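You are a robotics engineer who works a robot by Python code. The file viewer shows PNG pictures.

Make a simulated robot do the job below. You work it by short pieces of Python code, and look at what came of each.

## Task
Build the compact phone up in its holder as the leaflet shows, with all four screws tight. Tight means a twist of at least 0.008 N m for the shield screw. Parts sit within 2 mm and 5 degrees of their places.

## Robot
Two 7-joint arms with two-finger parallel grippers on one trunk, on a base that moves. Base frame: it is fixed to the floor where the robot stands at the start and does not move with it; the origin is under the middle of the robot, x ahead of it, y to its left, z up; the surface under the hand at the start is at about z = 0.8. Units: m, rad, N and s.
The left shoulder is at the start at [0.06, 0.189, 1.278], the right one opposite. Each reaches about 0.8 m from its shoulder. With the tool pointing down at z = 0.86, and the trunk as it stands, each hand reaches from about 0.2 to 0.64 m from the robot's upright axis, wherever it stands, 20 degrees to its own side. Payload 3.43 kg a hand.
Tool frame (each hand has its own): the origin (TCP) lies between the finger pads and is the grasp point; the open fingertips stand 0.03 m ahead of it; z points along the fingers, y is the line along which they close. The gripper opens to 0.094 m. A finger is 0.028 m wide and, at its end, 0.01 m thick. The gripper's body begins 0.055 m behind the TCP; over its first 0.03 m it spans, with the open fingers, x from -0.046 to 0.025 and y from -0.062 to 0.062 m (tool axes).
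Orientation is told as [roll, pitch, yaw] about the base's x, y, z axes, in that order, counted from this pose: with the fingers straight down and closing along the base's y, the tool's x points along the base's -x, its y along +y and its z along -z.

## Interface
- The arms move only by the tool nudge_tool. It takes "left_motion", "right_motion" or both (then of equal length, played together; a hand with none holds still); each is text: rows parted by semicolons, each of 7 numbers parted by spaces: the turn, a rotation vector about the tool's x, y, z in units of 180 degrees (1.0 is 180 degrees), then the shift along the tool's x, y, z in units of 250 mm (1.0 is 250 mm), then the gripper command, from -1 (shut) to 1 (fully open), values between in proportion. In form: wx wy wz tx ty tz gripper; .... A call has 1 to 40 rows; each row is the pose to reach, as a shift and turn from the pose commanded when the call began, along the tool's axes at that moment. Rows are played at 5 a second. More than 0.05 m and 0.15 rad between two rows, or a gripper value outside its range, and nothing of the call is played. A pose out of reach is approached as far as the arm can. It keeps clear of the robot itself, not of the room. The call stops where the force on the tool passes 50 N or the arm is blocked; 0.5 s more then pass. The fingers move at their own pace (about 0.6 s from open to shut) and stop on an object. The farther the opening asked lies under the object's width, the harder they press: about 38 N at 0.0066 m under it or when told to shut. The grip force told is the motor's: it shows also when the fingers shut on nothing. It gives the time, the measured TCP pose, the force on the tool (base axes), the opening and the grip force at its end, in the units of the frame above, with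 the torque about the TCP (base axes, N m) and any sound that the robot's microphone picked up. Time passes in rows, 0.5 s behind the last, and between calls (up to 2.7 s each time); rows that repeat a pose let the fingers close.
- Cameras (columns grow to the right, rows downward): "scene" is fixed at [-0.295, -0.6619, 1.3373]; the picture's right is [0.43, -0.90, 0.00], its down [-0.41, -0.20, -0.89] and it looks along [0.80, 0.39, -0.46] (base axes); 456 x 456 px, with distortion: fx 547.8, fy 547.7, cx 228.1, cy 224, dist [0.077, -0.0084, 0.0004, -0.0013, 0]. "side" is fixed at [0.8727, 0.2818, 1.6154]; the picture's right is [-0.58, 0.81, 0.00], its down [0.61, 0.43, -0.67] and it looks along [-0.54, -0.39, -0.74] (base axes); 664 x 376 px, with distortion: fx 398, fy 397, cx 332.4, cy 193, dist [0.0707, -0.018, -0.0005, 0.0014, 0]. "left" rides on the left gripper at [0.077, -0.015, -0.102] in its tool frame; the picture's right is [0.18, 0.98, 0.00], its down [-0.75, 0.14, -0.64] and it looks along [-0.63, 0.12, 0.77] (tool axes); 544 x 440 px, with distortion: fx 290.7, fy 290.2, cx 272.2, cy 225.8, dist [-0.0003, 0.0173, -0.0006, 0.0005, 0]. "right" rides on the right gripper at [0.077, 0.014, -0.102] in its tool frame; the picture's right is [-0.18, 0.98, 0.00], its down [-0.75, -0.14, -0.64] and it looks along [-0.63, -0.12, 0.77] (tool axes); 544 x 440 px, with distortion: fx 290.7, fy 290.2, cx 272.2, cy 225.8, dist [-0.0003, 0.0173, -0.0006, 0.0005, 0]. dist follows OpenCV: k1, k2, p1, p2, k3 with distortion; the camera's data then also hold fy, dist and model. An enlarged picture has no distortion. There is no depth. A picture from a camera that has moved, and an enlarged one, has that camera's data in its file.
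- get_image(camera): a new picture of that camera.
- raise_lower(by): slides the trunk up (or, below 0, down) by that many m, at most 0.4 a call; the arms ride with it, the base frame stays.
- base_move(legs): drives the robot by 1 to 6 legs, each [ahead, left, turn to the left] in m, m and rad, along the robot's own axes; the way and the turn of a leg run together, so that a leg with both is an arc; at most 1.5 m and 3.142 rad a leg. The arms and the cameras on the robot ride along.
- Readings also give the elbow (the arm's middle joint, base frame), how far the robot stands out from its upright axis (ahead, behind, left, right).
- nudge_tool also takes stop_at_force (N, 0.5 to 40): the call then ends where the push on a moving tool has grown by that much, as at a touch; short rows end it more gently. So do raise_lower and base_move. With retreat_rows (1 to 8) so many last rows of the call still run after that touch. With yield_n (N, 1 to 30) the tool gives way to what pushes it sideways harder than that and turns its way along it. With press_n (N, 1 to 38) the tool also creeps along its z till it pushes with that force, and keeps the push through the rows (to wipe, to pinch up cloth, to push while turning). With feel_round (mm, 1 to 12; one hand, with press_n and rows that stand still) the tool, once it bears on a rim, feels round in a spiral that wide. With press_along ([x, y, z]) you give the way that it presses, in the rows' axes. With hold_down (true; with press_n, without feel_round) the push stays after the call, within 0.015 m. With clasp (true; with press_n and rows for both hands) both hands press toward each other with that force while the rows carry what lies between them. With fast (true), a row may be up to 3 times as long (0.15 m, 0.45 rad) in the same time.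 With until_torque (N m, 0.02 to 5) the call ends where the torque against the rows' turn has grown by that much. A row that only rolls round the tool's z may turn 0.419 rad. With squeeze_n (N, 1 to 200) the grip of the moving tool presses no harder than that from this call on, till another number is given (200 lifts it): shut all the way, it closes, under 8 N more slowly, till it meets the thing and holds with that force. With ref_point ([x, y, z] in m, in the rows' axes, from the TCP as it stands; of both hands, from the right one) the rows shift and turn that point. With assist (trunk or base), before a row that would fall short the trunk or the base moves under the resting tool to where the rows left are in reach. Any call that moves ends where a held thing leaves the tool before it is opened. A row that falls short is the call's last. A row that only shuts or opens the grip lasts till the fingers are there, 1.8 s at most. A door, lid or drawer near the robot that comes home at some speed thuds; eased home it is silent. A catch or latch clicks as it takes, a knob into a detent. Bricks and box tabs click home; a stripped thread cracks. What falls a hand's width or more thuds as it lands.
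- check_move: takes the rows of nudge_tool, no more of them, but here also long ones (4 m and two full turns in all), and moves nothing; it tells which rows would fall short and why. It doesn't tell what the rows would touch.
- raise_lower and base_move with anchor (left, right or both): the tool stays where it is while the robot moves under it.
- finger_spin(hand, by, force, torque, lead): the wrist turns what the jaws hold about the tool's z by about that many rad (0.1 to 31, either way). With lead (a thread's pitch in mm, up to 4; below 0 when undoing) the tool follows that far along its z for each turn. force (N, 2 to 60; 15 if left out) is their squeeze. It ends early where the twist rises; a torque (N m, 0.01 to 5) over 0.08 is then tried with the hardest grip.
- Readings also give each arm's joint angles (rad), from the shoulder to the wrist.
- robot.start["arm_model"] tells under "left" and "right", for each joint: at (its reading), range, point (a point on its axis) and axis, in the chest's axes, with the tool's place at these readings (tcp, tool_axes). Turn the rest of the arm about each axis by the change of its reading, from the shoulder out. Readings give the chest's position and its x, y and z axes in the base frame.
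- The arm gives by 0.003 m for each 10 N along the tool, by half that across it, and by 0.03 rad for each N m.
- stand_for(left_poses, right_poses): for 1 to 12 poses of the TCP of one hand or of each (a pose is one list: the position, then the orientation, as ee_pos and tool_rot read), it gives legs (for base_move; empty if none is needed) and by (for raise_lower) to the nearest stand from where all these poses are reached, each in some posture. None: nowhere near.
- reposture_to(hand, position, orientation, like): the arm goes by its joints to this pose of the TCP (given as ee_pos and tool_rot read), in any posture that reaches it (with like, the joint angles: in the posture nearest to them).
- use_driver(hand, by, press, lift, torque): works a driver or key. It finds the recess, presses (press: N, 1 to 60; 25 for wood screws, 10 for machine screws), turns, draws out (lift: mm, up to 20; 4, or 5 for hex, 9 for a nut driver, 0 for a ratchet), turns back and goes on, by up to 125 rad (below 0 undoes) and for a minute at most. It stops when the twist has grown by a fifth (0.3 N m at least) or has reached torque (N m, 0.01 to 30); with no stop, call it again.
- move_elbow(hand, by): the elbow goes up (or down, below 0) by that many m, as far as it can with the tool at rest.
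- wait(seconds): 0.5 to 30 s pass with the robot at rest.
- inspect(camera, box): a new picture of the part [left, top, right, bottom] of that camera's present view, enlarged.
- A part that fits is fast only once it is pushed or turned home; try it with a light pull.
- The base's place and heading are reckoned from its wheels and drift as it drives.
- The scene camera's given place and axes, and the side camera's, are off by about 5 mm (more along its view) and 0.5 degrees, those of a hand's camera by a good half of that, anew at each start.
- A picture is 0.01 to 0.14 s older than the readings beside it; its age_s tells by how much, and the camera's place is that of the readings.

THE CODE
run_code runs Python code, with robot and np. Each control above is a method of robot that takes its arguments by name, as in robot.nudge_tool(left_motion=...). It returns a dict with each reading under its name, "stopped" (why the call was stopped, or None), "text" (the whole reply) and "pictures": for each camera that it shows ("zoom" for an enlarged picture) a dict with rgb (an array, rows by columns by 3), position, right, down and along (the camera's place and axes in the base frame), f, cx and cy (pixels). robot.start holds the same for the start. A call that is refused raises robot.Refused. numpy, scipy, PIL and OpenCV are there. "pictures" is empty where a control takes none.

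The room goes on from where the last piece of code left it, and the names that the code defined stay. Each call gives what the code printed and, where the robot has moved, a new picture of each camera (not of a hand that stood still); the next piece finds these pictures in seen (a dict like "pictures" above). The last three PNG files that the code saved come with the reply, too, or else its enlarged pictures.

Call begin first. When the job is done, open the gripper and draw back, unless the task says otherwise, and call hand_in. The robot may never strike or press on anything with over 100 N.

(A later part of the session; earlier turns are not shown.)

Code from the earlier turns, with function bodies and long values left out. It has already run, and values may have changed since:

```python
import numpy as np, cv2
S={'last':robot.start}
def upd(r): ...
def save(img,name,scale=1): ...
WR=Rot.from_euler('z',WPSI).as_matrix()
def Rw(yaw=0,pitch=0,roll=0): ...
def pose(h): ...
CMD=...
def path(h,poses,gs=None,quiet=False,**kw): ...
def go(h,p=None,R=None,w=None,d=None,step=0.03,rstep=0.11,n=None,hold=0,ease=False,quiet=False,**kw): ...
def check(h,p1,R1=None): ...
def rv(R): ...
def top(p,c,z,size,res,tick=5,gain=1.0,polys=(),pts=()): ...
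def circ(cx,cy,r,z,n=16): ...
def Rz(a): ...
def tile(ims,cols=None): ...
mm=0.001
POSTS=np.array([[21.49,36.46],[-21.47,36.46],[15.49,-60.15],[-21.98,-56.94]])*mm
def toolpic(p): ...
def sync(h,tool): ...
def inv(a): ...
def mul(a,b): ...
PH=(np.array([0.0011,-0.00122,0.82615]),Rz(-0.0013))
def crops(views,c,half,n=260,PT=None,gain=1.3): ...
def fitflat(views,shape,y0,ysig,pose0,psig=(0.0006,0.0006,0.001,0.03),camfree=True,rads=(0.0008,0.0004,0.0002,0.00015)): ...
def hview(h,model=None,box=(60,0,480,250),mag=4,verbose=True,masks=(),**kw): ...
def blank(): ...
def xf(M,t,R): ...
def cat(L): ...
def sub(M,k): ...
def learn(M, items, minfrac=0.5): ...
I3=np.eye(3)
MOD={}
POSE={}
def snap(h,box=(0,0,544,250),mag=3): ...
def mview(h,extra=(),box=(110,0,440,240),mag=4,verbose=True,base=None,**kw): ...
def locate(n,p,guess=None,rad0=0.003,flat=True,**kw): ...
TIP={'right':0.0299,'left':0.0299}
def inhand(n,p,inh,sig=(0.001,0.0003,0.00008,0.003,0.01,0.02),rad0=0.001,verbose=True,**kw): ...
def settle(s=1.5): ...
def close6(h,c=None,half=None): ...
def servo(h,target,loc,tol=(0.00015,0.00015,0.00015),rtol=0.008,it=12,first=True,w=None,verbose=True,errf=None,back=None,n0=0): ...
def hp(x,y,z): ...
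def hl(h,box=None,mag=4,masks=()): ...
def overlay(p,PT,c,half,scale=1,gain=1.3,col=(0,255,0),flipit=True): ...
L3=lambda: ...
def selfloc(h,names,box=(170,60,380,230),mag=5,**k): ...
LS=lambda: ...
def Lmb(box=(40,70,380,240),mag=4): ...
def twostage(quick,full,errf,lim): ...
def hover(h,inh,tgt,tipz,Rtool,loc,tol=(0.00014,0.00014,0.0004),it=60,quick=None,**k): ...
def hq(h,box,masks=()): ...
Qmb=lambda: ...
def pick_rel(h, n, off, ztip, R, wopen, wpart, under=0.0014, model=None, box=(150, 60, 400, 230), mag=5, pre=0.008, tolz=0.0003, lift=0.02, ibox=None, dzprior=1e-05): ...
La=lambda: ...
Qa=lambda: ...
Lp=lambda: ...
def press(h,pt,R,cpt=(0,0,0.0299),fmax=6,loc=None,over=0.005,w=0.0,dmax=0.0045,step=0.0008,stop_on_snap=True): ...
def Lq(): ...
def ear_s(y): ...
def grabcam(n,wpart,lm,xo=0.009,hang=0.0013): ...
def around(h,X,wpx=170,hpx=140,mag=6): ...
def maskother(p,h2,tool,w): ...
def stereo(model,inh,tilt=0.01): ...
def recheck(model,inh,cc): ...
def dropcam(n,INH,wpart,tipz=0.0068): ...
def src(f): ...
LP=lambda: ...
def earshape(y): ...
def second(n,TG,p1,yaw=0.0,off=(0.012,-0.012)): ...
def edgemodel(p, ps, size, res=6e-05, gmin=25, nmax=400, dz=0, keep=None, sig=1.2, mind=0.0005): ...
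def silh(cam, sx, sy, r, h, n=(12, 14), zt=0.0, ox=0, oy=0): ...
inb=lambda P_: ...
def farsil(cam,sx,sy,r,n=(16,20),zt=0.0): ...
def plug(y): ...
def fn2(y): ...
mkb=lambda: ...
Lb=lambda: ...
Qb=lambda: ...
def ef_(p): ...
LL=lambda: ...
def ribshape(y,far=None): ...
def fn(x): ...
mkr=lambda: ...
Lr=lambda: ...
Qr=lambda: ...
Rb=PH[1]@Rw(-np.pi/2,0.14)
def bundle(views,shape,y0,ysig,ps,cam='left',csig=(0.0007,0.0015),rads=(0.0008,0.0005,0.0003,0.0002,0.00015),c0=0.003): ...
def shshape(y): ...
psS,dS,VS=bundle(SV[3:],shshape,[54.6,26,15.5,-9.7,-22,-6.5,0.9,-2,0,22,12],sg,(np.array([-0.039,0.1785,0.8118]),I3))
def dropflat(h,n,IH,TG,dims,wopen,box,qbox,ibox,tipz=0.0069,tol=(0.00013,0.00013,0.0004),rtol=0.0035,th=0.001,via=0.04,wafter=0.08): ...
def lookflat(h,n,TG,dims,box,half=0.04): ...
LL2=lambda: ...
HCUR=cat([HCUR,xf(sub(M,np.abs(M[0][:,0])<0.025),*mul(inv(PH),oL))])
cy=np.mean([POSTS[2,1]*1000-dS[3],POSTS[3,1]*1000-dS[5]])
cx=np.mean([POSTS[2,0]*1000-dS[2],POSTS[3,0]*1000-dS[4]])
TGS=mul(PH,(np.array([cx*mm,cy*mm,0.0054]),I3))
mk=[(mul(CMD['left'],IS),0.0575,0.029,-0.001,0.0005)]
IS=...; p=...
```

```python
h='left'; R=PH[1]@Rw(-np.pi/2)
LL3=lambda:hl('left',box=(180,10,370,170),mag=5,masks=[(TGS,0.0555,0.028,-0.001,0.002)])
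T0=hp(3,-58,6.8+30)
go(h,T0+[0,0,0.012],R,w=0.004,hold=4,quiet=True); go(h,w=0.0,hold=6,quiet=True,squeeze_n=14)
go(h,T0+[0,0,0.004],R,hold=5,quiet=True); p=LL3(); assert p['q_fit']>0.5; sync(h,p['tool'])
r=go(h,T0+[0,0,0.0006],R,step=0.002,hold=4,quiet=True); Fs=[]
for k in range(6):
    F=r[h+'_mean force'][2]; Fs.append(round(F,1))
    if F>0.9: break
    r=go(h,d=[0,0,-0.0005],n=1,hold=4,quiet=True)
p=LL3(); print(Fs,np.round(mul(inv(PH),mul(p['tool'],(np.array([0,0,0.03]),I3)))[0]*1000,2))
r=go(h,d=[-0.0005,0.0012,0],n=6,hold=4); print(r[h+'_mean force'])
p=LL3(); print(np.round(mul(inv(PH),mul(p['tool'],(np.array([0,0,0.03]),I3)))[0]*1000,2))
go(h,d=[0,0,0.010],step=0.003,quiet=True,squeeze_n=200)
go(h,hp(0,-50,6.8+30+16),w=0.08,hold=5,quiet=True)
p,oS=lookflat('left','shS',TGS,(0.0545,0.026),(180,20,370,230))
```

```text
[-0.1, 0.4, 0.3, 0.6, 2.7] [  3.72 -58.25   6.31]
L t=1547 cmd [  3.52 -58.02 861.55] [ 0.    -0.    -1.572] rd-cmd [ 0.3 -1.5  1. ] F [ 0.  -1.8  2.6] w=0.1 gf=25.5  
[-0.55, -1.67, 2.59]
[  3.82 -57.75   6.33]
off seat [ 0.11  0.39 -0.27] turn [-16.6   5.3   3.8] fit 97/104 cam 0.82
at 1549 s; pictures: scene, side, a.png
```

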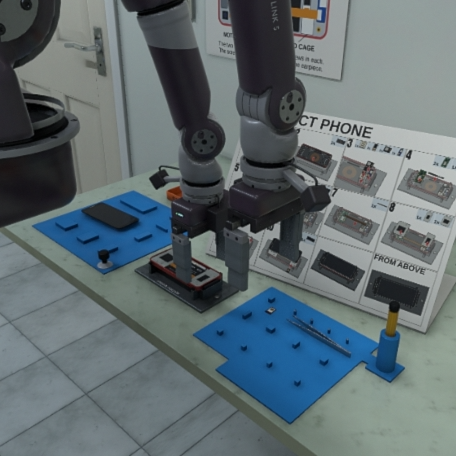

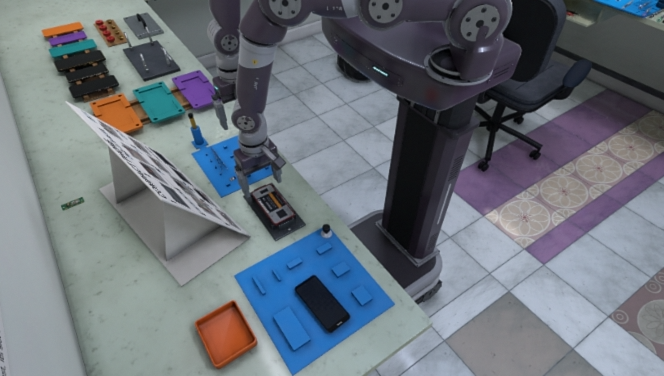

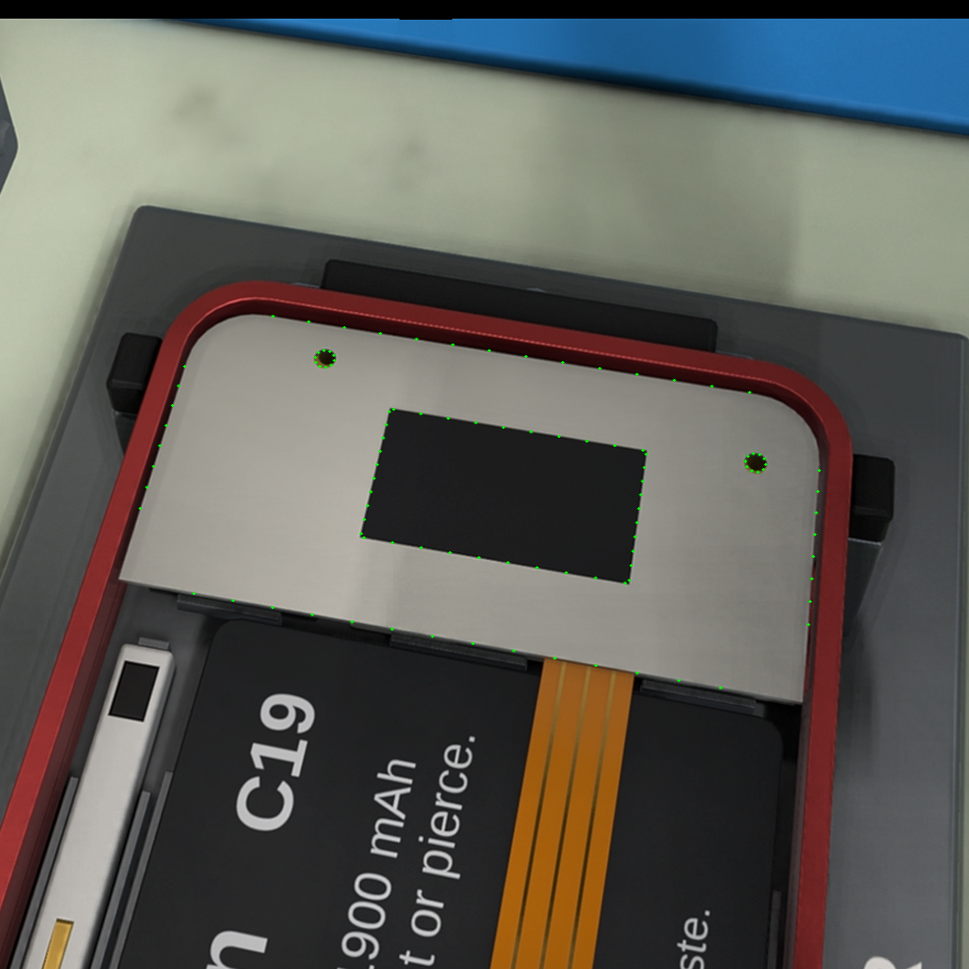

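```python
hd,p=press('left',(-2,-57.5,5.3),Rb,cpt=(-0.0135,0,0.030),loc=LL3,fmax=6)
go('left',hp(0,-50,6.8+30+16),PH[1]@Rw(-np.pi/2),w=0.08,hold=5,quiet=True)
p,oS=lookflat('left','shS',TGS,(0.0545,0.026),(180,20,370,230))
```

```text
L t=1558 cmd [ -0.96 -49.54 862.44] [ 0.     0.14  -1.572] rd-cmd [-1.6 -0.4  1.5] F [-0.  -0.6  2.2] w=0.0 gf=17.7  | heard: snap
   pressed [0.0, -0.0, 2.2] contact at [ -1.91 -57.7    5.4 ] fit 0.82 heard ['heard: snap']
off seat [ 0.03 -0.1  -0.15] turn [-0.8  3.5  2.6] fit 98/104 cam 0.82
at 1561 s; pictures: scene, side, a.png
```

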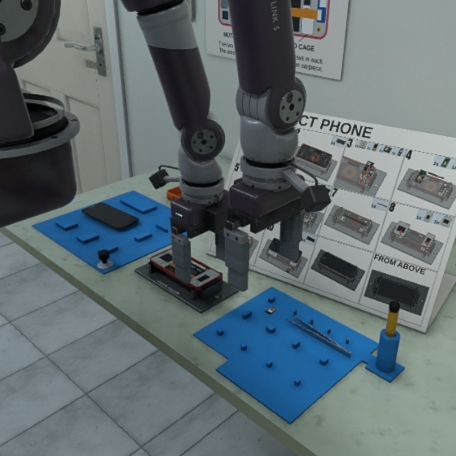

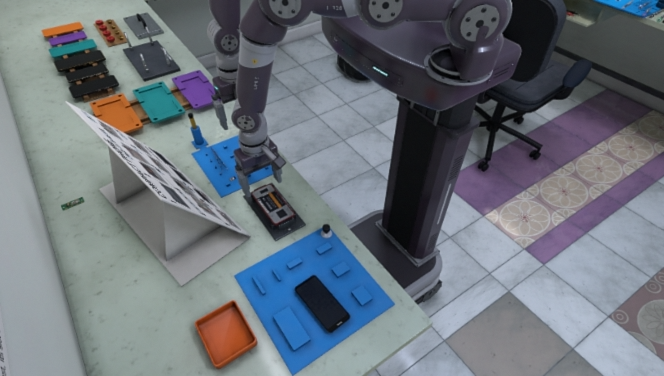

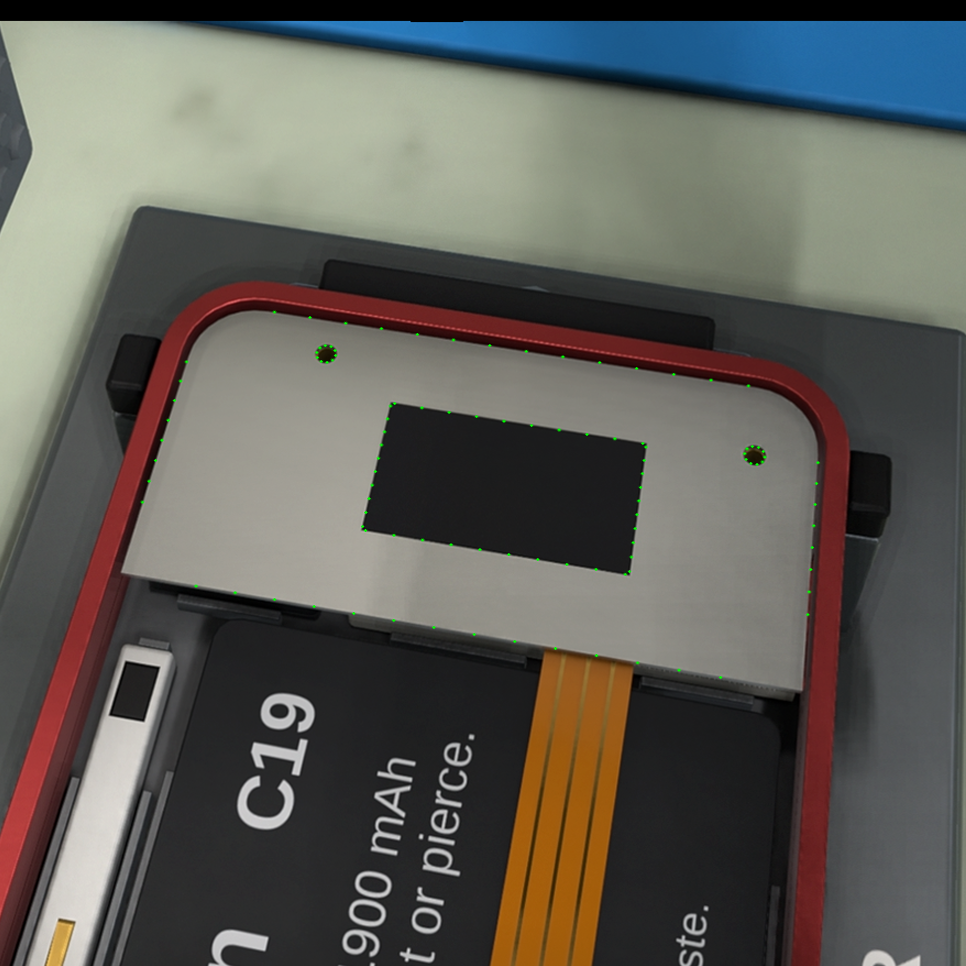

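```python
POSE['shS']=oS
k=~((HCUR[0][:,1]<-0.0365)&(np.abs(HCUR[0][:,0])<0.0275)&(HCUR[0][:,1]>-0.064)&(HCUR[0][:,2]<0.0055)); HCUR=sub(HCUR,k)
M=MOD['shS']; HCUR=cat([HCUR,xf(sub(M,np.abs(M[0][:,0])<0.025),*mul(inv(PH),mul(TGS,(np.array([0,-0.00005,-0.00005]),I3))))])
go('left',d=[0,0,0.05],quiet=True); go('left',[-0.02,0.22,0.97],quiet=True)
SCV=[]
go('right',[0.03,-0.22,0.93],Rw(0),w=0.094,quiet=True)
for c,yaw,z in [((0.060,-0.215),0,0.872),((0.060,-0.235),-np.pi/2,0.875)]:
    print(check('right',[c[0],c[1],z],Rw(yaw)))
    go('right',[c[0],c[1],z],Rw(yaw),hold=4,quiet=True)
    p=mview('right',[],box=(100,0,440,250),mag=6,rad0=0.003); sync('right',p['tool']); SCV.append(p)
save(np.vstack([tile(crops([v]*1,[0.0605,y,0.810],0.007,480,gain=1.5)[0:1]+crops([v],[0.0605,y-0.033,0.810],0.007,480,gain=1.5)) for v in SCV for y in [-0.201]]),'a.png')
```

```text
every row is in reach
   cam inl 112/117 tool [  58.47 -214.08  871.59] [-0.0014 -0.0054 -0.0002] -cmd [-1.53  0.92 -0.41] [-1.4 -5.4 -0.2]
every row is in reach
   cam inl 90/103 tool [  60.23 -234.92  875.22] [-0.0001  0.0011 -1.5706] -cmd [0.23 0.08 0.22] [1.1 0.1 0.2]
at 1574 s; pictures: scene, right, left, side, a.png
```

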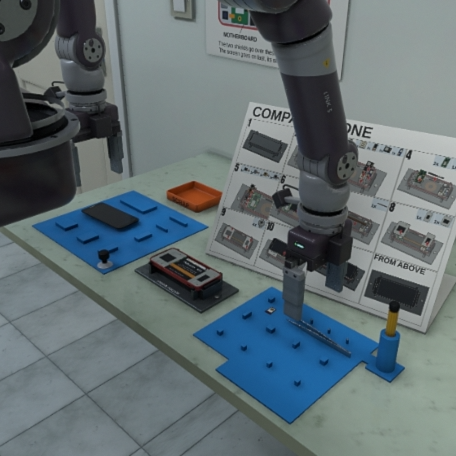

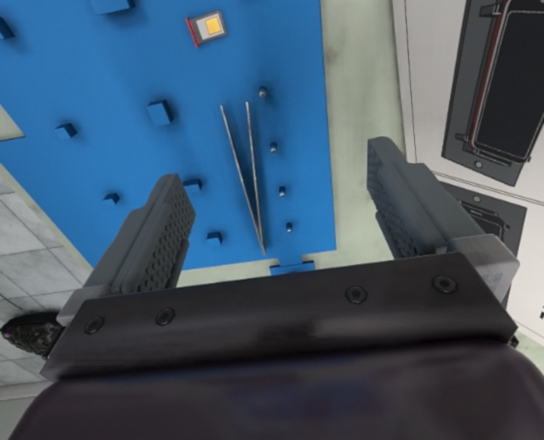

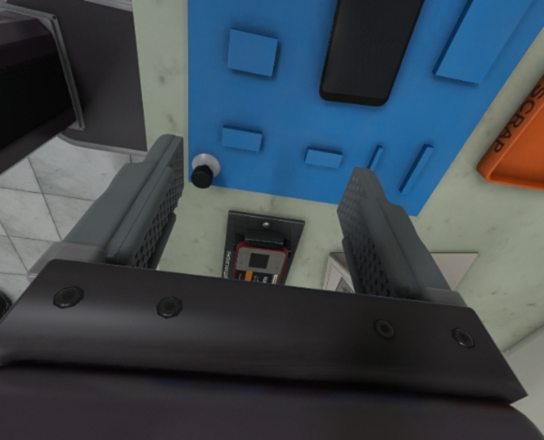

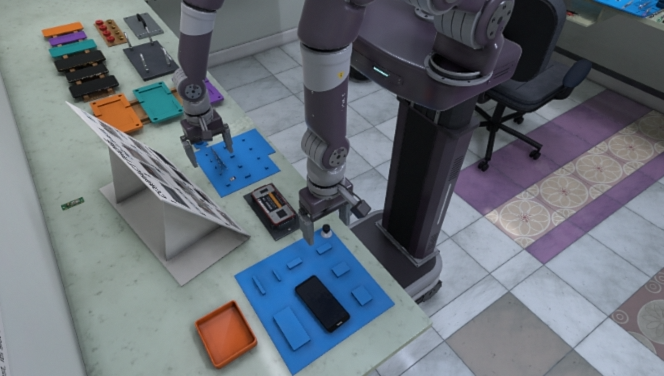

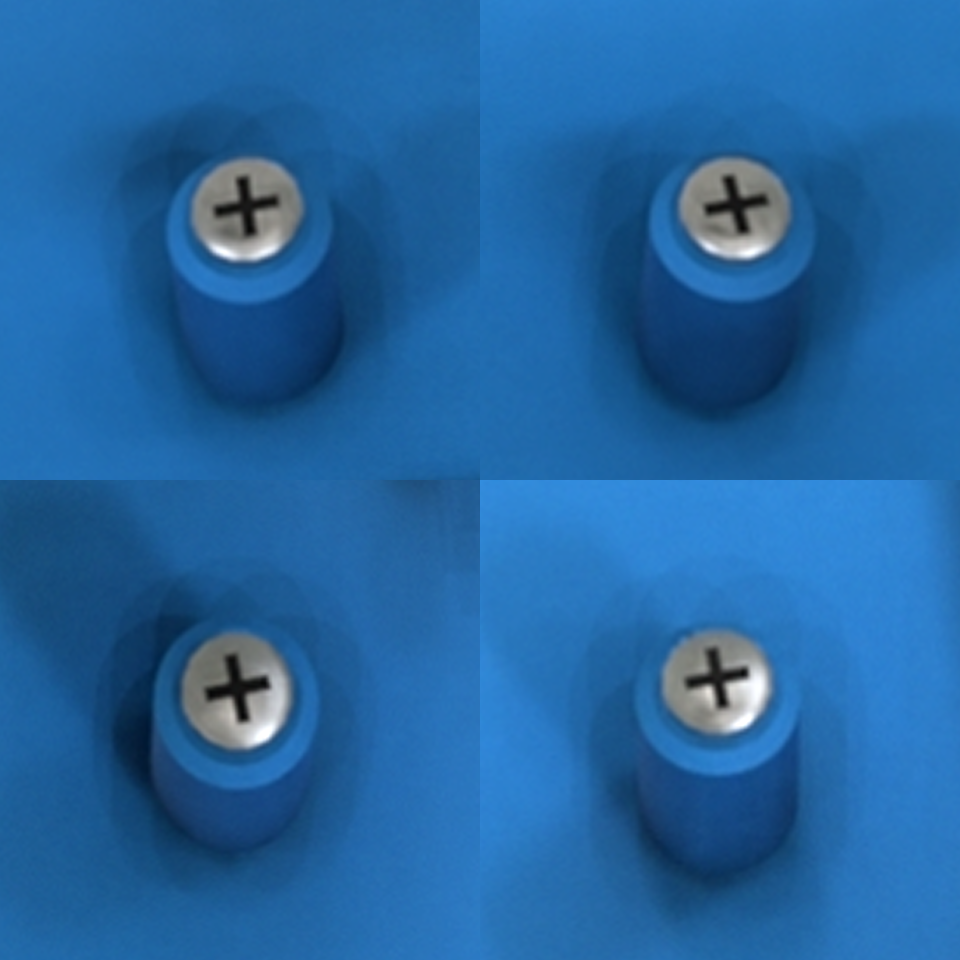

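```python
go('right',d=[0,0,0.1],quiet=True)
go('right',[0.0,-0.30,0.99],Rw(0),quiet=True,hold=3)
from PIL import Image
a=robot.inspect(camera='scene',box=[350,290,430,390])['pictures']['zoom']['rgb']
b=robot.inspect(camera='scene',box=[205,200,285,280])['pictures']['zoom']['rgb']
c=robot.inspect(camera='scene',box=[200,0,350,90])['pictures']['zoom']['rgb']
save(tile([a,b,c]),'a.png')
p=snap('right',around('right',[0.0555,-0.3658,0.87],140,140),6); save(p['rgb'][::-1,::-1].copy(),'b.png')
```

```text
at 1579 s; pictures: scene, right, side, a.png, b.png
```

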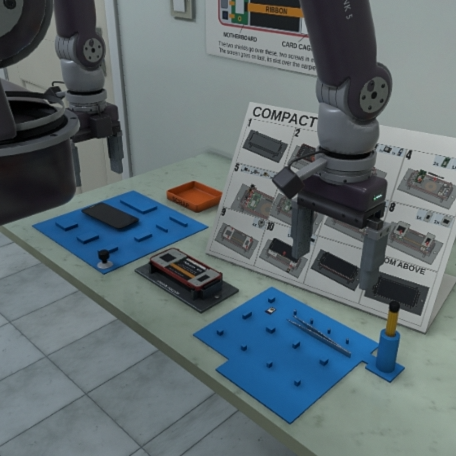

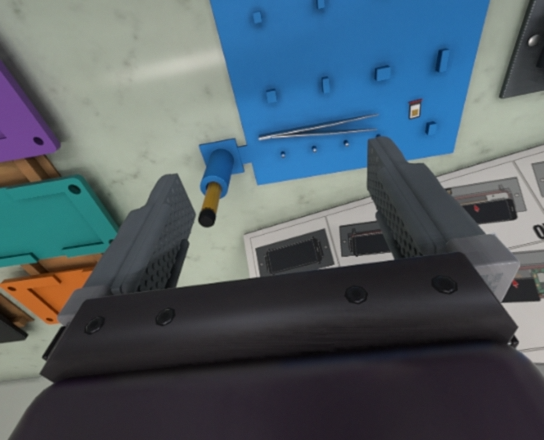

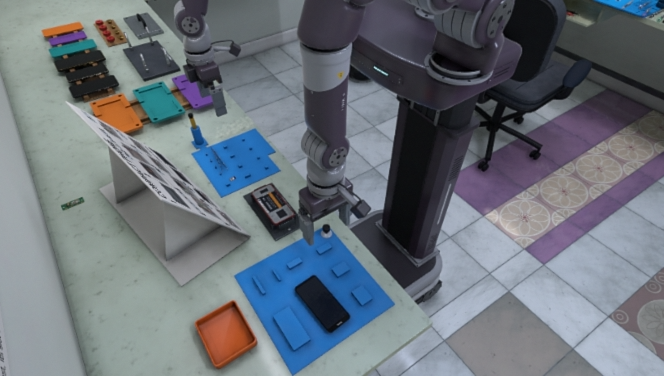

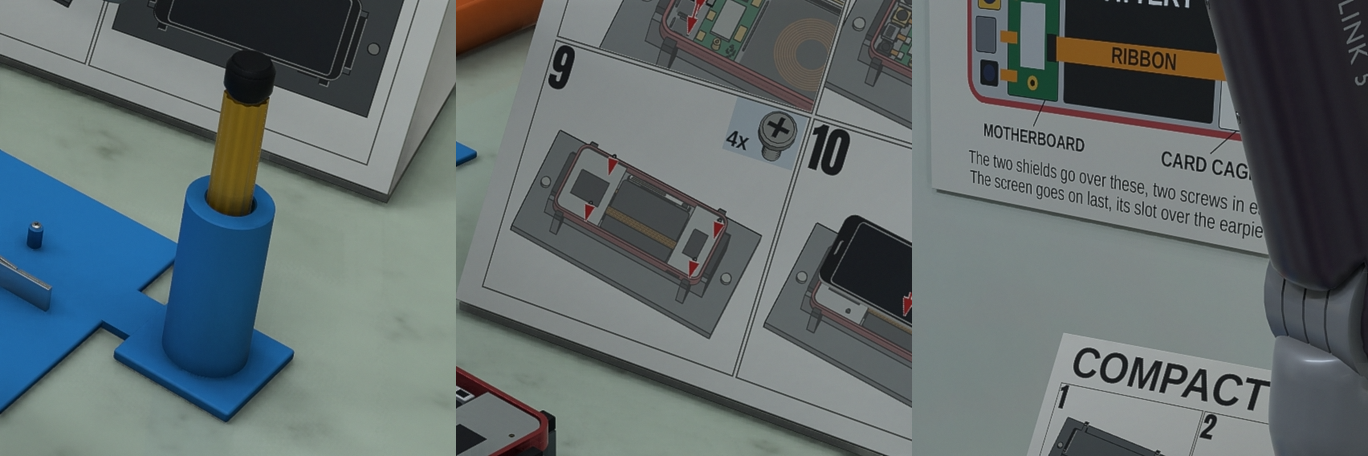

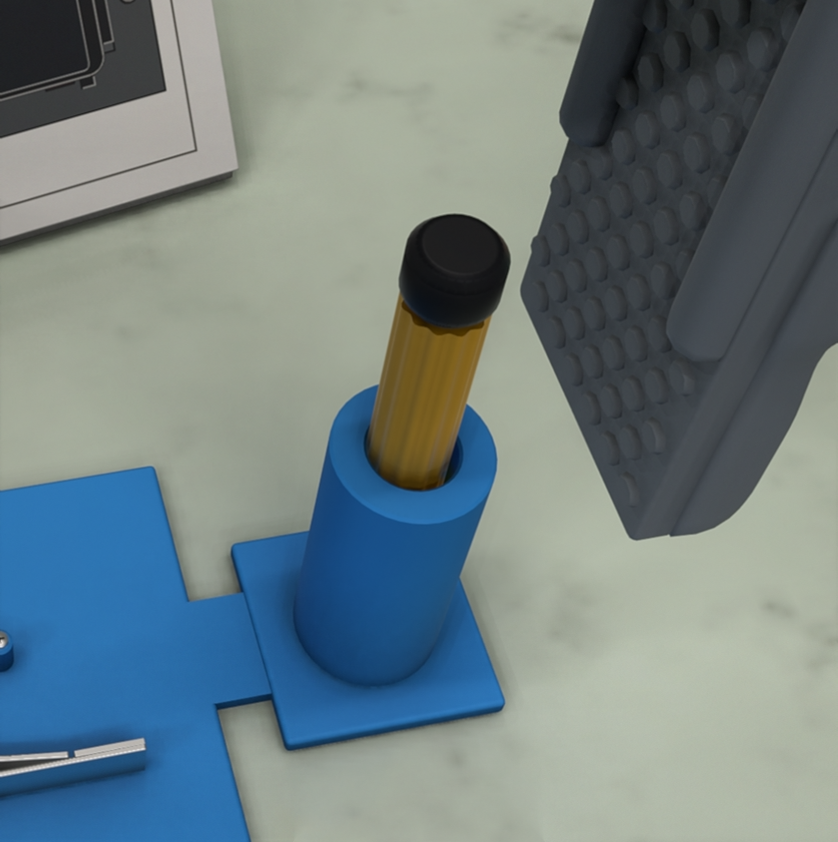

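```python
def trunk(by,quiet=True,**kw):
    r=upd(robot.raise_lower(by=float(by),**kw))
    for h in CMD: CMD[h]=(CMD[h][0]+[0,0,by],CMD[h][1])
    if r['stopped'] or 'heard' in r['text'] or not quiet: print('   trunk',by,r['stopped'],[l for l in r['text'].split('\n') if 'heard' in l],r['right_force'])
    return r
go('right',[0.0,-0.1,0.93],Rw(0),quiet=True)
go('right',hp(10,10,55),Rw(0),quiet=True,hold=5,w=0.06)
LT=lambda:hl('right',box=(150,70,400,220),mag=5)
p=hview('right',HCUR,box=(150,70,400,220),mag=5,rad0=0.004); sync('right',p['tool']); t0=p['tool']
for by in [-0.001,-0.002,0.003,-0.002,0.002]:
    r=trunk(by); p=LT(); print(by*1000,np.round((p['tool'][0]-t0[0])*1000,2),np.round(rv(p['tool'][1]@t0[1].T)*1000,1),'%.2f'%p['q_fit'],r['time'],r['chest position'])
    settle(1.0); p=LT(); print('     ',np.round((p['tool'][0]-t0[0])*1000,2))
blank()
```

```text
cam inl 536/625 tool [ 11.8    7.75 881.77] [-0.001   0.0025 -0.0011] -cmd [ 0.68 -1.02  0.62] [-1.   2.5 -1.1]
-1.0 [ 0.2  -0.13 -0.86] [-0.   0.1  0.2] 0.86 1583.5 [0.035, -0.0956, 1.2999]
      [ 0.19 -0.18 -0.84]
-2.0 [-0.02  0.01 -2.7 ] [ 0.1 -0.1  0.3] 0.85 1585.3 [0.0344, -0.0941, 1.2959]
      [ 0.15  0.06 -2.86]
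3.0 [ 0.17 -0.08 -0.7 ] [ 0.7 -0.2  0.6] 0.72 1587.0 [0.0338, -0.0947, 1.3001]
      [ 0.29  0.   -0.67]
-2.0 [-0.02  0.74 -2.  ] [ 0.1 -0.1  0.4] 0.85 1588.8 [0.034, -0.0946, 1.3]
      [-0.09  0.61 -2.01]
2.0 [0.04 0.5  0.08] [0.1 0.  0.3] 0.86 1590.4 [0.0339, -0.0947, 1.3]
      [0.16 0.57 0.11]
at 1591 s; pictures: scene, right, side, z.png
```

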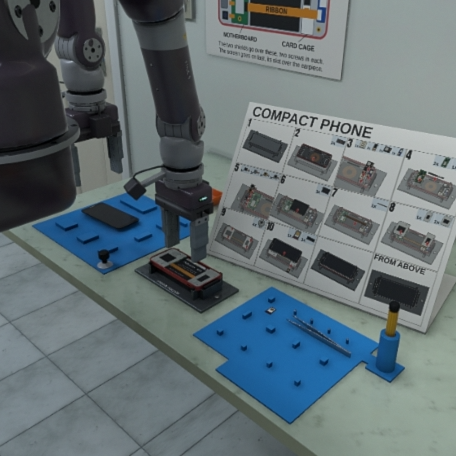

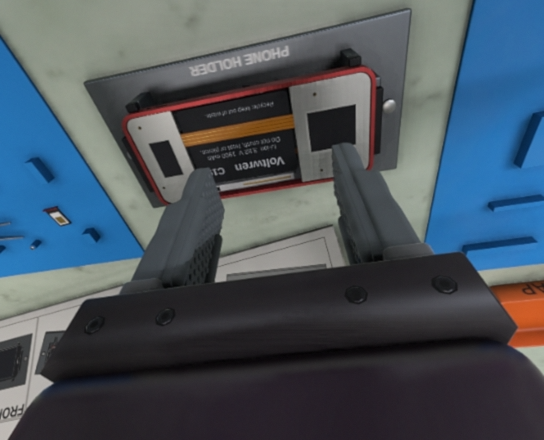

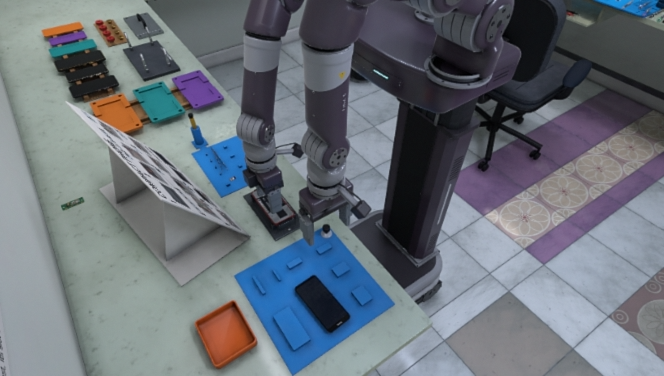

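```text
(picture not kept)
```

```python
def cross(z,a=0.00095,b=0.00017):
    P=[];T=[]
    for k in range(4):
        R=Rz(k*np.pi/2)
        for x in (0.45*a,0.75*a):
            for s in (1,-1): P.append(R@[x,s*b,z]); T.append(R@[-s,0,0.])
        P.append(R@[a,0,z]); T.append(R@[0,1.,0])
    return np.array(P),np.array(T)
def scshape(y): return cat([cross(0,y[0],y[1]),circ(0,0,y[2],y[3],20)])
SCP=[]
for i,yy in enumerate([-0.2012,-0.2342,-0.2672,-0.3002]):
    c=np.array([0.0605,yy,0.811])
    try:
        ps,d=fitflat(SCV,lambda y:circ(0,0,y[0],0,24),[2.4],0.1,np.r_[c,0],psig=(0.0006,0.0006,0.0001,0.001),camfree=False,rads=(0.0004,0.0002,0.00015))
        ps2,d2=fitflat(SCV,scshape,[0.95,0.17,1.62,-0.6],np.array([0.1,0.03,0.1,0.3]),np.r_[ps[0]+[0,0,0.0012],0],psig=(0.0003,0.0003,0.0005,0.05),camfree=False,rads=(0.0003,0.0002,0.00015))
        SCP.append((ps,ps2,d2))
    except Exception as e: print(i,repr(e))
save(np.vstack([tile([crops([v],s[1][0],0.004,300,PT=cat([xf(scshape(s[2]*mm),*s[1]),xf(circ(0,0,0.0024,0,24),*s[0])]),gain=1.5)[0][:300,:300] for s in SCP]) for v in SCV]),'a.png')
save(np.vstack([top(v,[0.047,-0.26],0.803,(0.04,0.13),0.0001,gain=1.5) for v in SCV]),'b.png')
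```

```text
efit vis 48 found 37 inl 36 med 0.006
pose [  60.54 -201.34  810.69] -0.0 dims [2.4] sdz 0.03
   efit vis 80 found 80 inl 78 med 0.007
pose [  60.54 -201.34  811.95] -0.0025 dims [ 0.92  0.16  1.6  -0.18] sdz 0.02
   efit vis 48 found 36 inl 34 med 0.007
pose [  60.48 -234.32  810.79] -0.0 dims [2.4] sdz 0.03
   efit vis 80 found 80 inl 76 med 0.007
pose [  60.49 -234.33  812.06] -0.0004 dims [ 0.93  0.17  1.6  -0.22] sdz 0.02
   efit vis 48 found 38 inl 29 med 0.016
pose [  60.42 -267.27  810.77] 0.0 dims [2.34] sdz 0.04
   efit vis 80 found 79 inl 77 med 0.014
pose [  60.44 -267.31  812.11] -0.0014 dims [ 0.91  0.18  1.59 -0.25] sdz 0.02
   efit vis 44 found 37 inl 29 med 0.020
pose [  60.39 -300.28  810.88] -0.0 dims [2.38] sdz 0.04
   efit vis 80 found 80 inl 75 med 0.012
pose [  60.39 -300.3   812.2 ] 0.0017 dims [ 0.92  0.19  1.57 -0.24] sdz 0.02
at 1591 s; pictures: a.png, b.png
```

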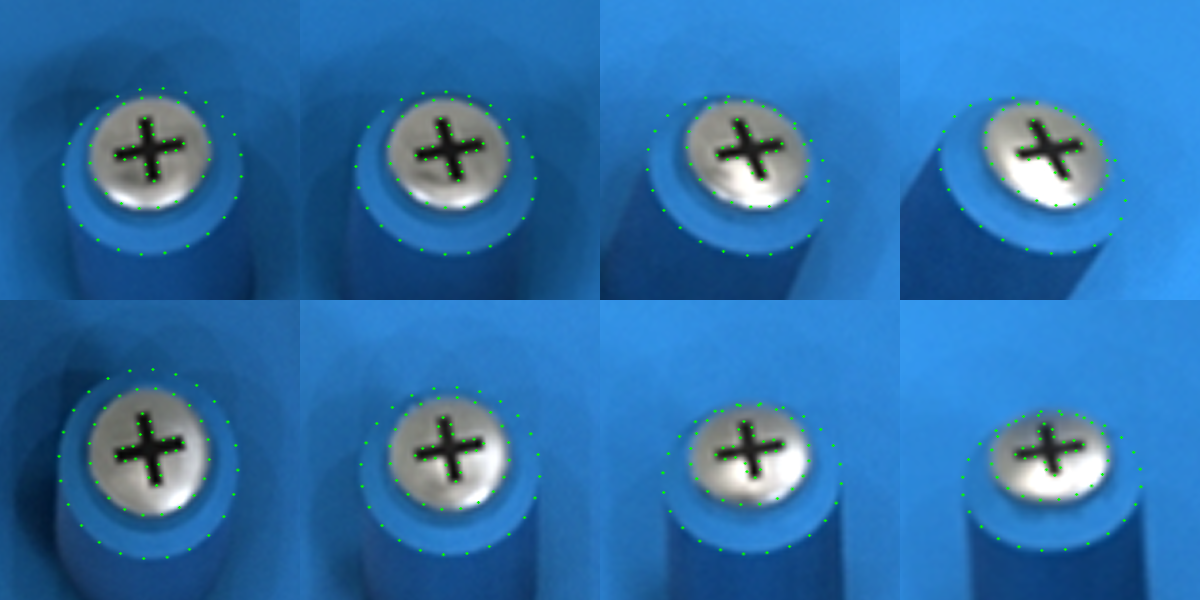

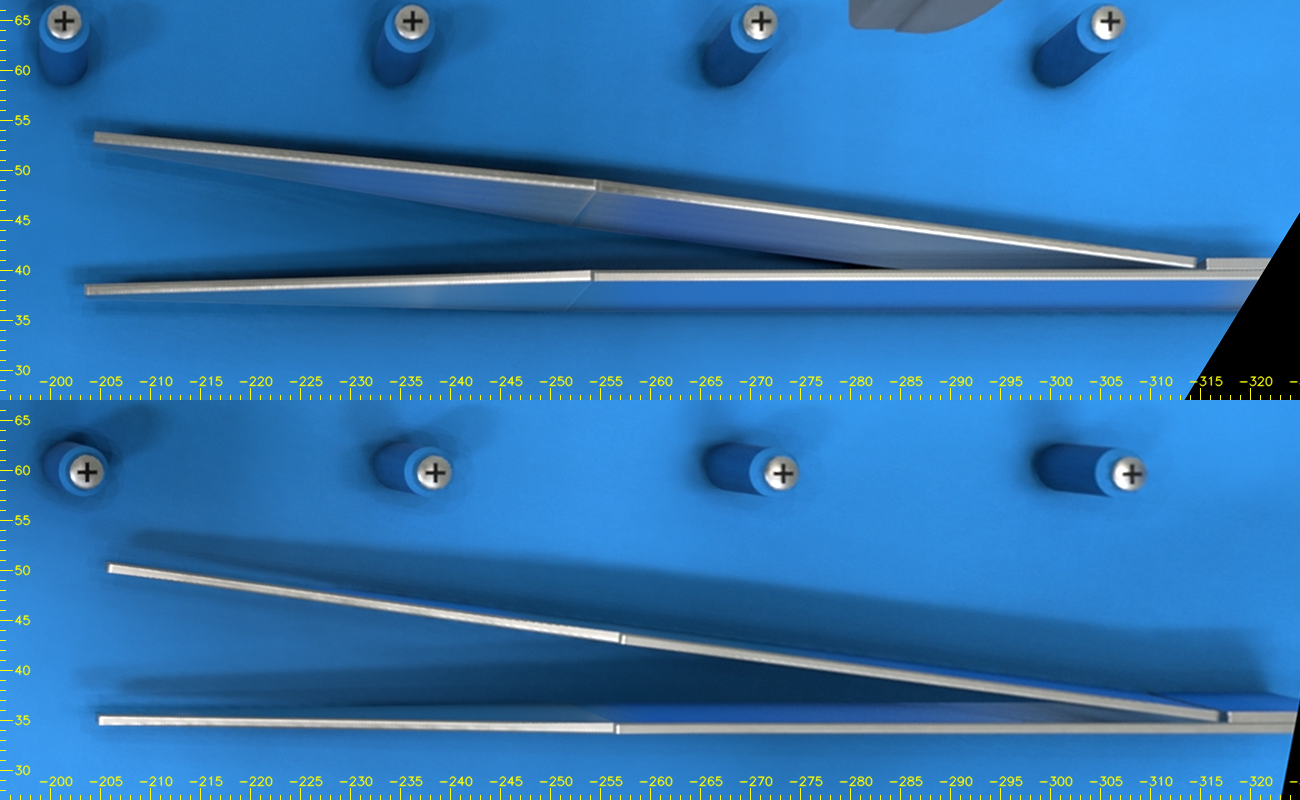

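```python
MOD['sc']=scshape(np.array([0.92,0.17,1.6,-0.2])*mm)
MOD['sc']=cat([learn(sub(MOD['sc'],np.arange(40)<20),[(v,s[1]) for v in SCV for s in SCP[:2]],0.5),sub(MOD['sc'],np.arange(40)>=20)])
for i,s in enumerate(SCP):
    z=0.81205; POSE['sc%d'%i]=(np.r_[s[1][0][:2],z],I3); MOD['sc%d'%i]=MOD['sc']
    POSE['sl%d'%i]=(np.r_[s[1][0][:2],z-0.0013],I3); MOD['sl%d'%i]=circ(0,0,0.0024,0,24)
LEFT=[0,1,2,3]
def Lsc(i,box=(130,10,400,200),mag=6):
    return mview('right',['sc%d'%k for k in LEFT]+['sl%d'%k for k in LEFT],box=box,mag=mag,verbose=False,rad0=0.0025)
def sctool(i,yaw,dz,xo=0.010):
    R=Rw(yaw); c=POSE['sl%d'%i][0]; t=c-R@[xo,0,0]; t[2]=c[2]+dz+TIP['right']; return t,R
go('right',d=[0,0,0.03],quiet=True)
T=sctool(0,0,0.0006)
go('right',T[0]+[0,0,0.05],T[1],w=0.0075,quiet=True)
go('right',T[0]+[0,0,0.010],T[1],step=0.012,hold=5,quiet=True)
p=Lsc(0); print(p['q_fit'],np.round((p['tool'][0]-CMD['right'][0])*1000,2)); assert p['q_fit']>0.55; sync('right',p['tool'])
p=servo('right',(T[0]+[0,0,0.003],T[1]),lambda:Lsc(0),tol=(0.0006,0.0005,0.0005),it=4)
p=servo('right',T,lambda:Lsc(0),tol=(0.0007,0.0003,0.0002),it=25,n0=1)
o=locate('sc',p,POSE['sc0'],rad0=0.0005)
print('screw in tool',np.round(mul(inv(p['tool']),o)[0]*1000,2))
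save(overlay(p,cat([xf(MOD['sc'],*o),xf(MOD['sl0'],*POSE['sl0'])]),o[0],0.012,2.5,gain=1.6),'a.png')
```

```text
0.8929889298892989 [-0.49  0.14 -0.36]
   servo True n=3 [[0.28, -0.06, 0.69], ['again', -0.25, -0.04, -0.23]] turn [ 4.2 -4.2 -0.1] fit 0.90 62s
   servo True n=11 [[-0.04, 0.67, -0.18], ['again', -0.41, 0.0, 0.0]] turn [-3.8  1.7  1.4] fit 0.88 195s
   obj inl 38/38 [  60.5  -201.33  812.05] rpy [-0. -0.  0.] sd [ 0.02  0.01  0.03  0.2   0.2  14.11]
screw in tool [ 9.58  0.13 29.22]
at 1622 s; pictures: scene, right, side, a.png
```

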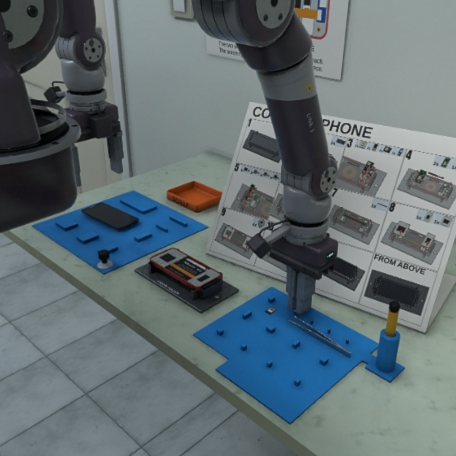

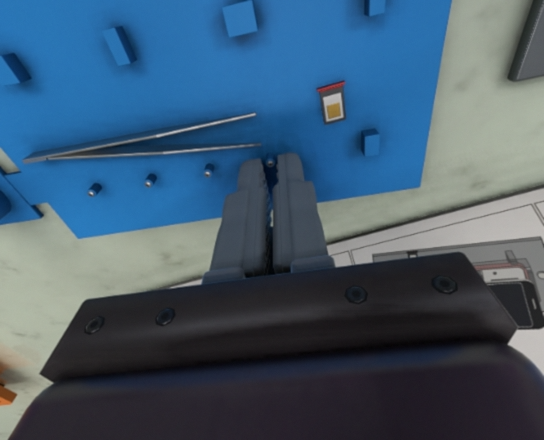

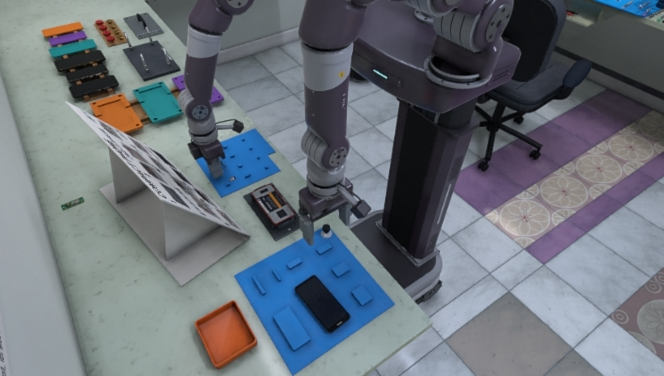

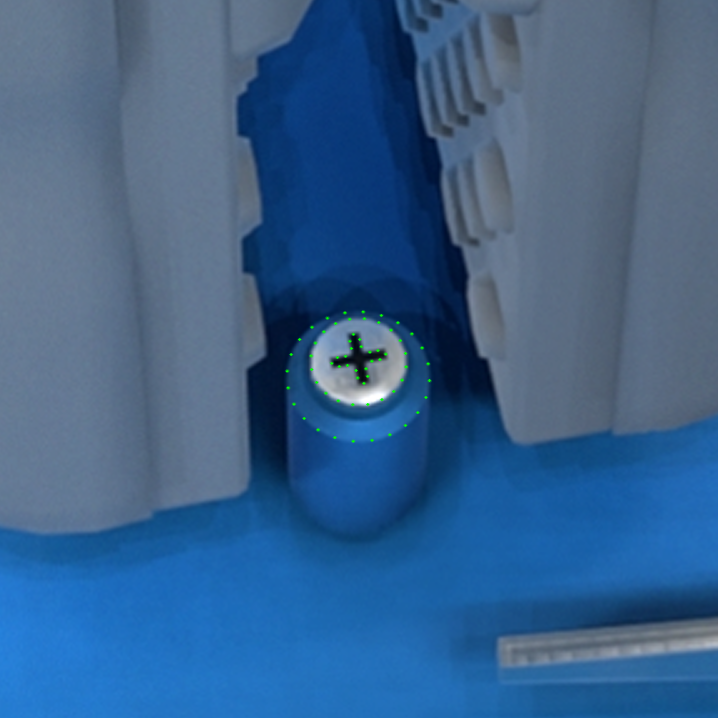

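```python
h='right'; LQ=lambda:Lsc(0,box=(200,30,380,185),mag=6)
r=go(h,w=0.0043,n=1,hold=5)
p=LQ(); print('screw in tool',np.round(mul(inv(p['tool']),POSE['sc0'])[0]*1000,2),p['q_fit'])
for k in range(4):
    r=go(h,d=[0,0,-0.0005],n=1,hold=5,quiet=True); F=r[h+'_mean force']; print(F)
    if F[2]>0.9: break
p=LQ(); print('screw in tool',np.round(mul(inv(p['tool']),POSE['sc0'])[0]*1000,2),p['q_fit'])
save(overlay(p,cat([xf(MOD['sc'],*POSE['sc0']),xf(MOD['sl0'],*POSE['sl0'])]),POSE['sc0'][0],0.009,3,gain=1.6),'a.png')
```

```text
R t=1624 cmd [  70.54 -201.34  841.25] [0. 0. 0.] rd-cmd [-0.2  0.5  0.3] F [ 0.1  0.1 -0.1] w=4.3 gf=0.0  
screw in tool [ 9.64  0.13 29.4 ] 0.8677685950413223
[-0.83, -1.12, 2.33]
screw in tool [ 9.78 -0.28 29.19] 0.8721804511278195
at 1625 s; pictures: scene, side, a.png
```

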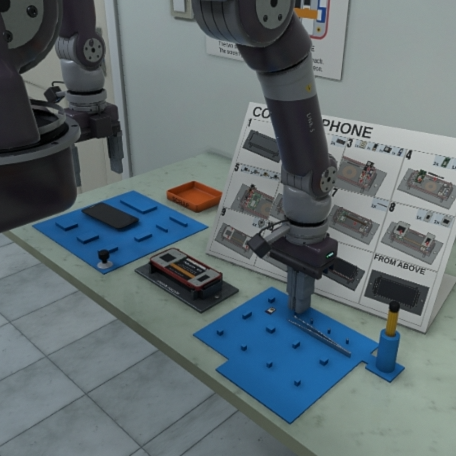

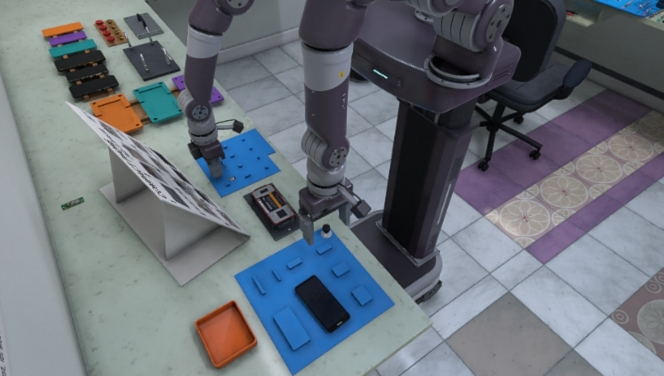

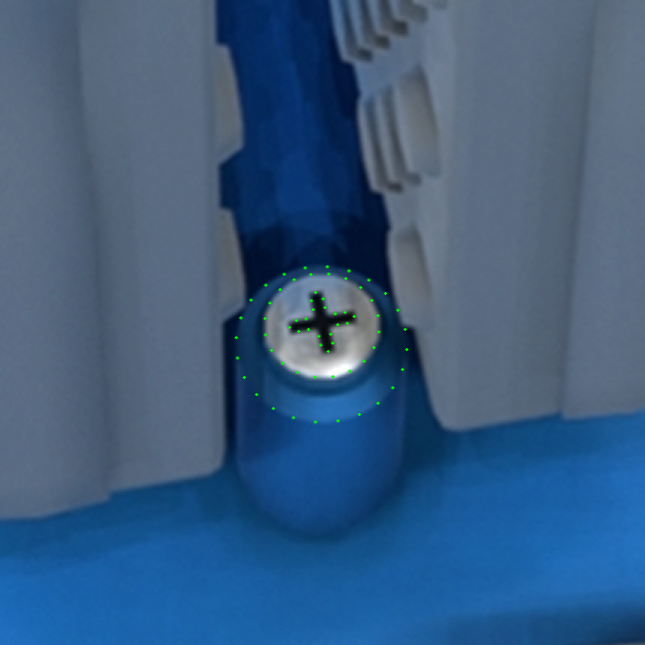

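```python
def wforce(r,h='right'): return WR.T@np.array(r[h+'_mean force'])
T=sctool(0,0,0.0)
for k in range(4):
    Tb=(T[0]+[0,-0.00017,-0.0003],T[1])
    r=path(h,[(Tb[0]+[0,0,0.0016],Tb[1])]*3+[(Tb[0]+[0,0,0.0008],Tb[1])]*2+[Tb]*6,quiet=True)
    p=LQ(); s=mul(inv(p['tool']),POSE['sc0'])[0]*1000; print('screw in tool',np.round(s,2),np.round(wforce(r),2),'%.2f'%p['q_fit'])
    if abs(s[1]-0.17)<0.2 and wforce(r)[2]>0.7: break
save(overlay(p,cat([xf(MOD['sc'],*POSE['sc0']),xf(MOD['sl0'],*POSE['sl0'])]),POSE['sc0'][0],0.009,3,gain=1.6),'a.png')
```

```text
screw in tool [10.02  0.38 29.21] [ 0.94 -0.25  2.64] 0.88
screw in tool [ 9.55  0.37 29.2 ] [-1.78 -0.51  3.34] 0.84
screw in tool [10.13  0.31 29.2 ] [0.87 0.09 2.59] 0.87
at 1632 s; pictures: scene, side, a.png
```

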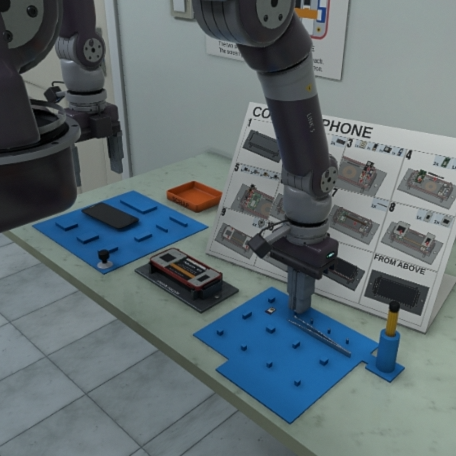

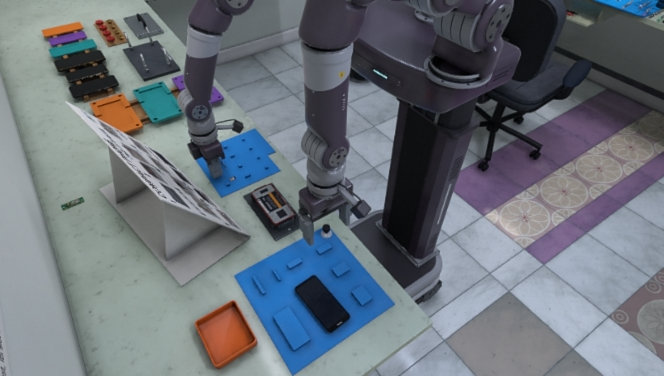

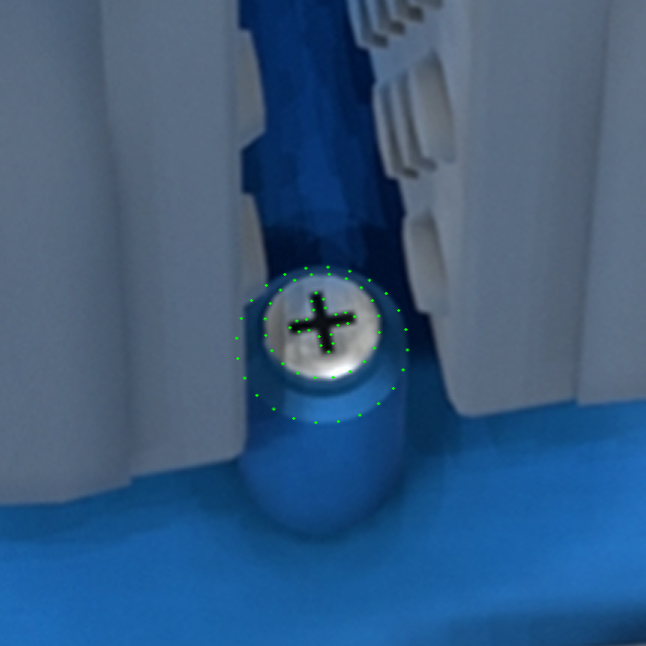

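```python
s0=mul(inv(p['tool']),POSE['sc0'])
q0=close6(h,s0[0]); i0=inhand('sc',q0,s0,sig=(0.001,0.001,0.00002,0.001,0.001,0.05))
r=go(h,w=0.0012,n=1,hold=5); print(np.round(wforce(r),2))
q1=close6(h,s0[0]); i1=inhand('sc',q1,s0,sig=(0.001,0.001,0.00002,0.001,0.001,0.05))
r=go(h,d=[0,0,0.008],step=0.001,hold=3); r=go(h,d=[0,0,0.012],step=0.004,hold=3)
q2=close6(h,s0[0]); i2=inhand('sc',q2,s0,sig=(0.001,0.001,0.00002,0.001,0.001,0.05))
save(tile([overlay(toolpic(q),xf(MOD['sc'],*i),s0[0],0.006,3.5,gain=1.8) for q,i in ((q0,i0),(q1,i1),(q2,i2))]),'a.png')
```

```text
in hand [10.17  0.33 29.2 ] [-0.  -0.1  1. ] 37/38
R t=1634 cmd [  70.54 -201.51  840.35] [0. 0. 0.] rd-cmd [-0.1  0.9  1.6] F [-0.9 -1.4  5.2] w=0.0 gf=29.6  
[-0.87 -1.44  5.21]
   in hand [10.13  0.31 29.2 ] [0. 0. 0.] 0/1
R t=1636 cmd [  70.54 -201.51  848.35] [0. 0. 0.] rd-cmd [-0.  -0.5 -1.3] F [-0.2 -0.3  0.1] w=0.0 gf=29.6  
R t=1638 cmd [  70.54 -201.51  860.35] [0. 0. 0.] rd-cmd [-0.   0.3 -0.8] F [-0.  -0.2  0.1] w=0.0 gf=29.8  
   in hand [10.13  0.31 29.2 ] [0. 0. 0.] 0/1
at 1638 s; pictures: scene, right, side, a.png
```

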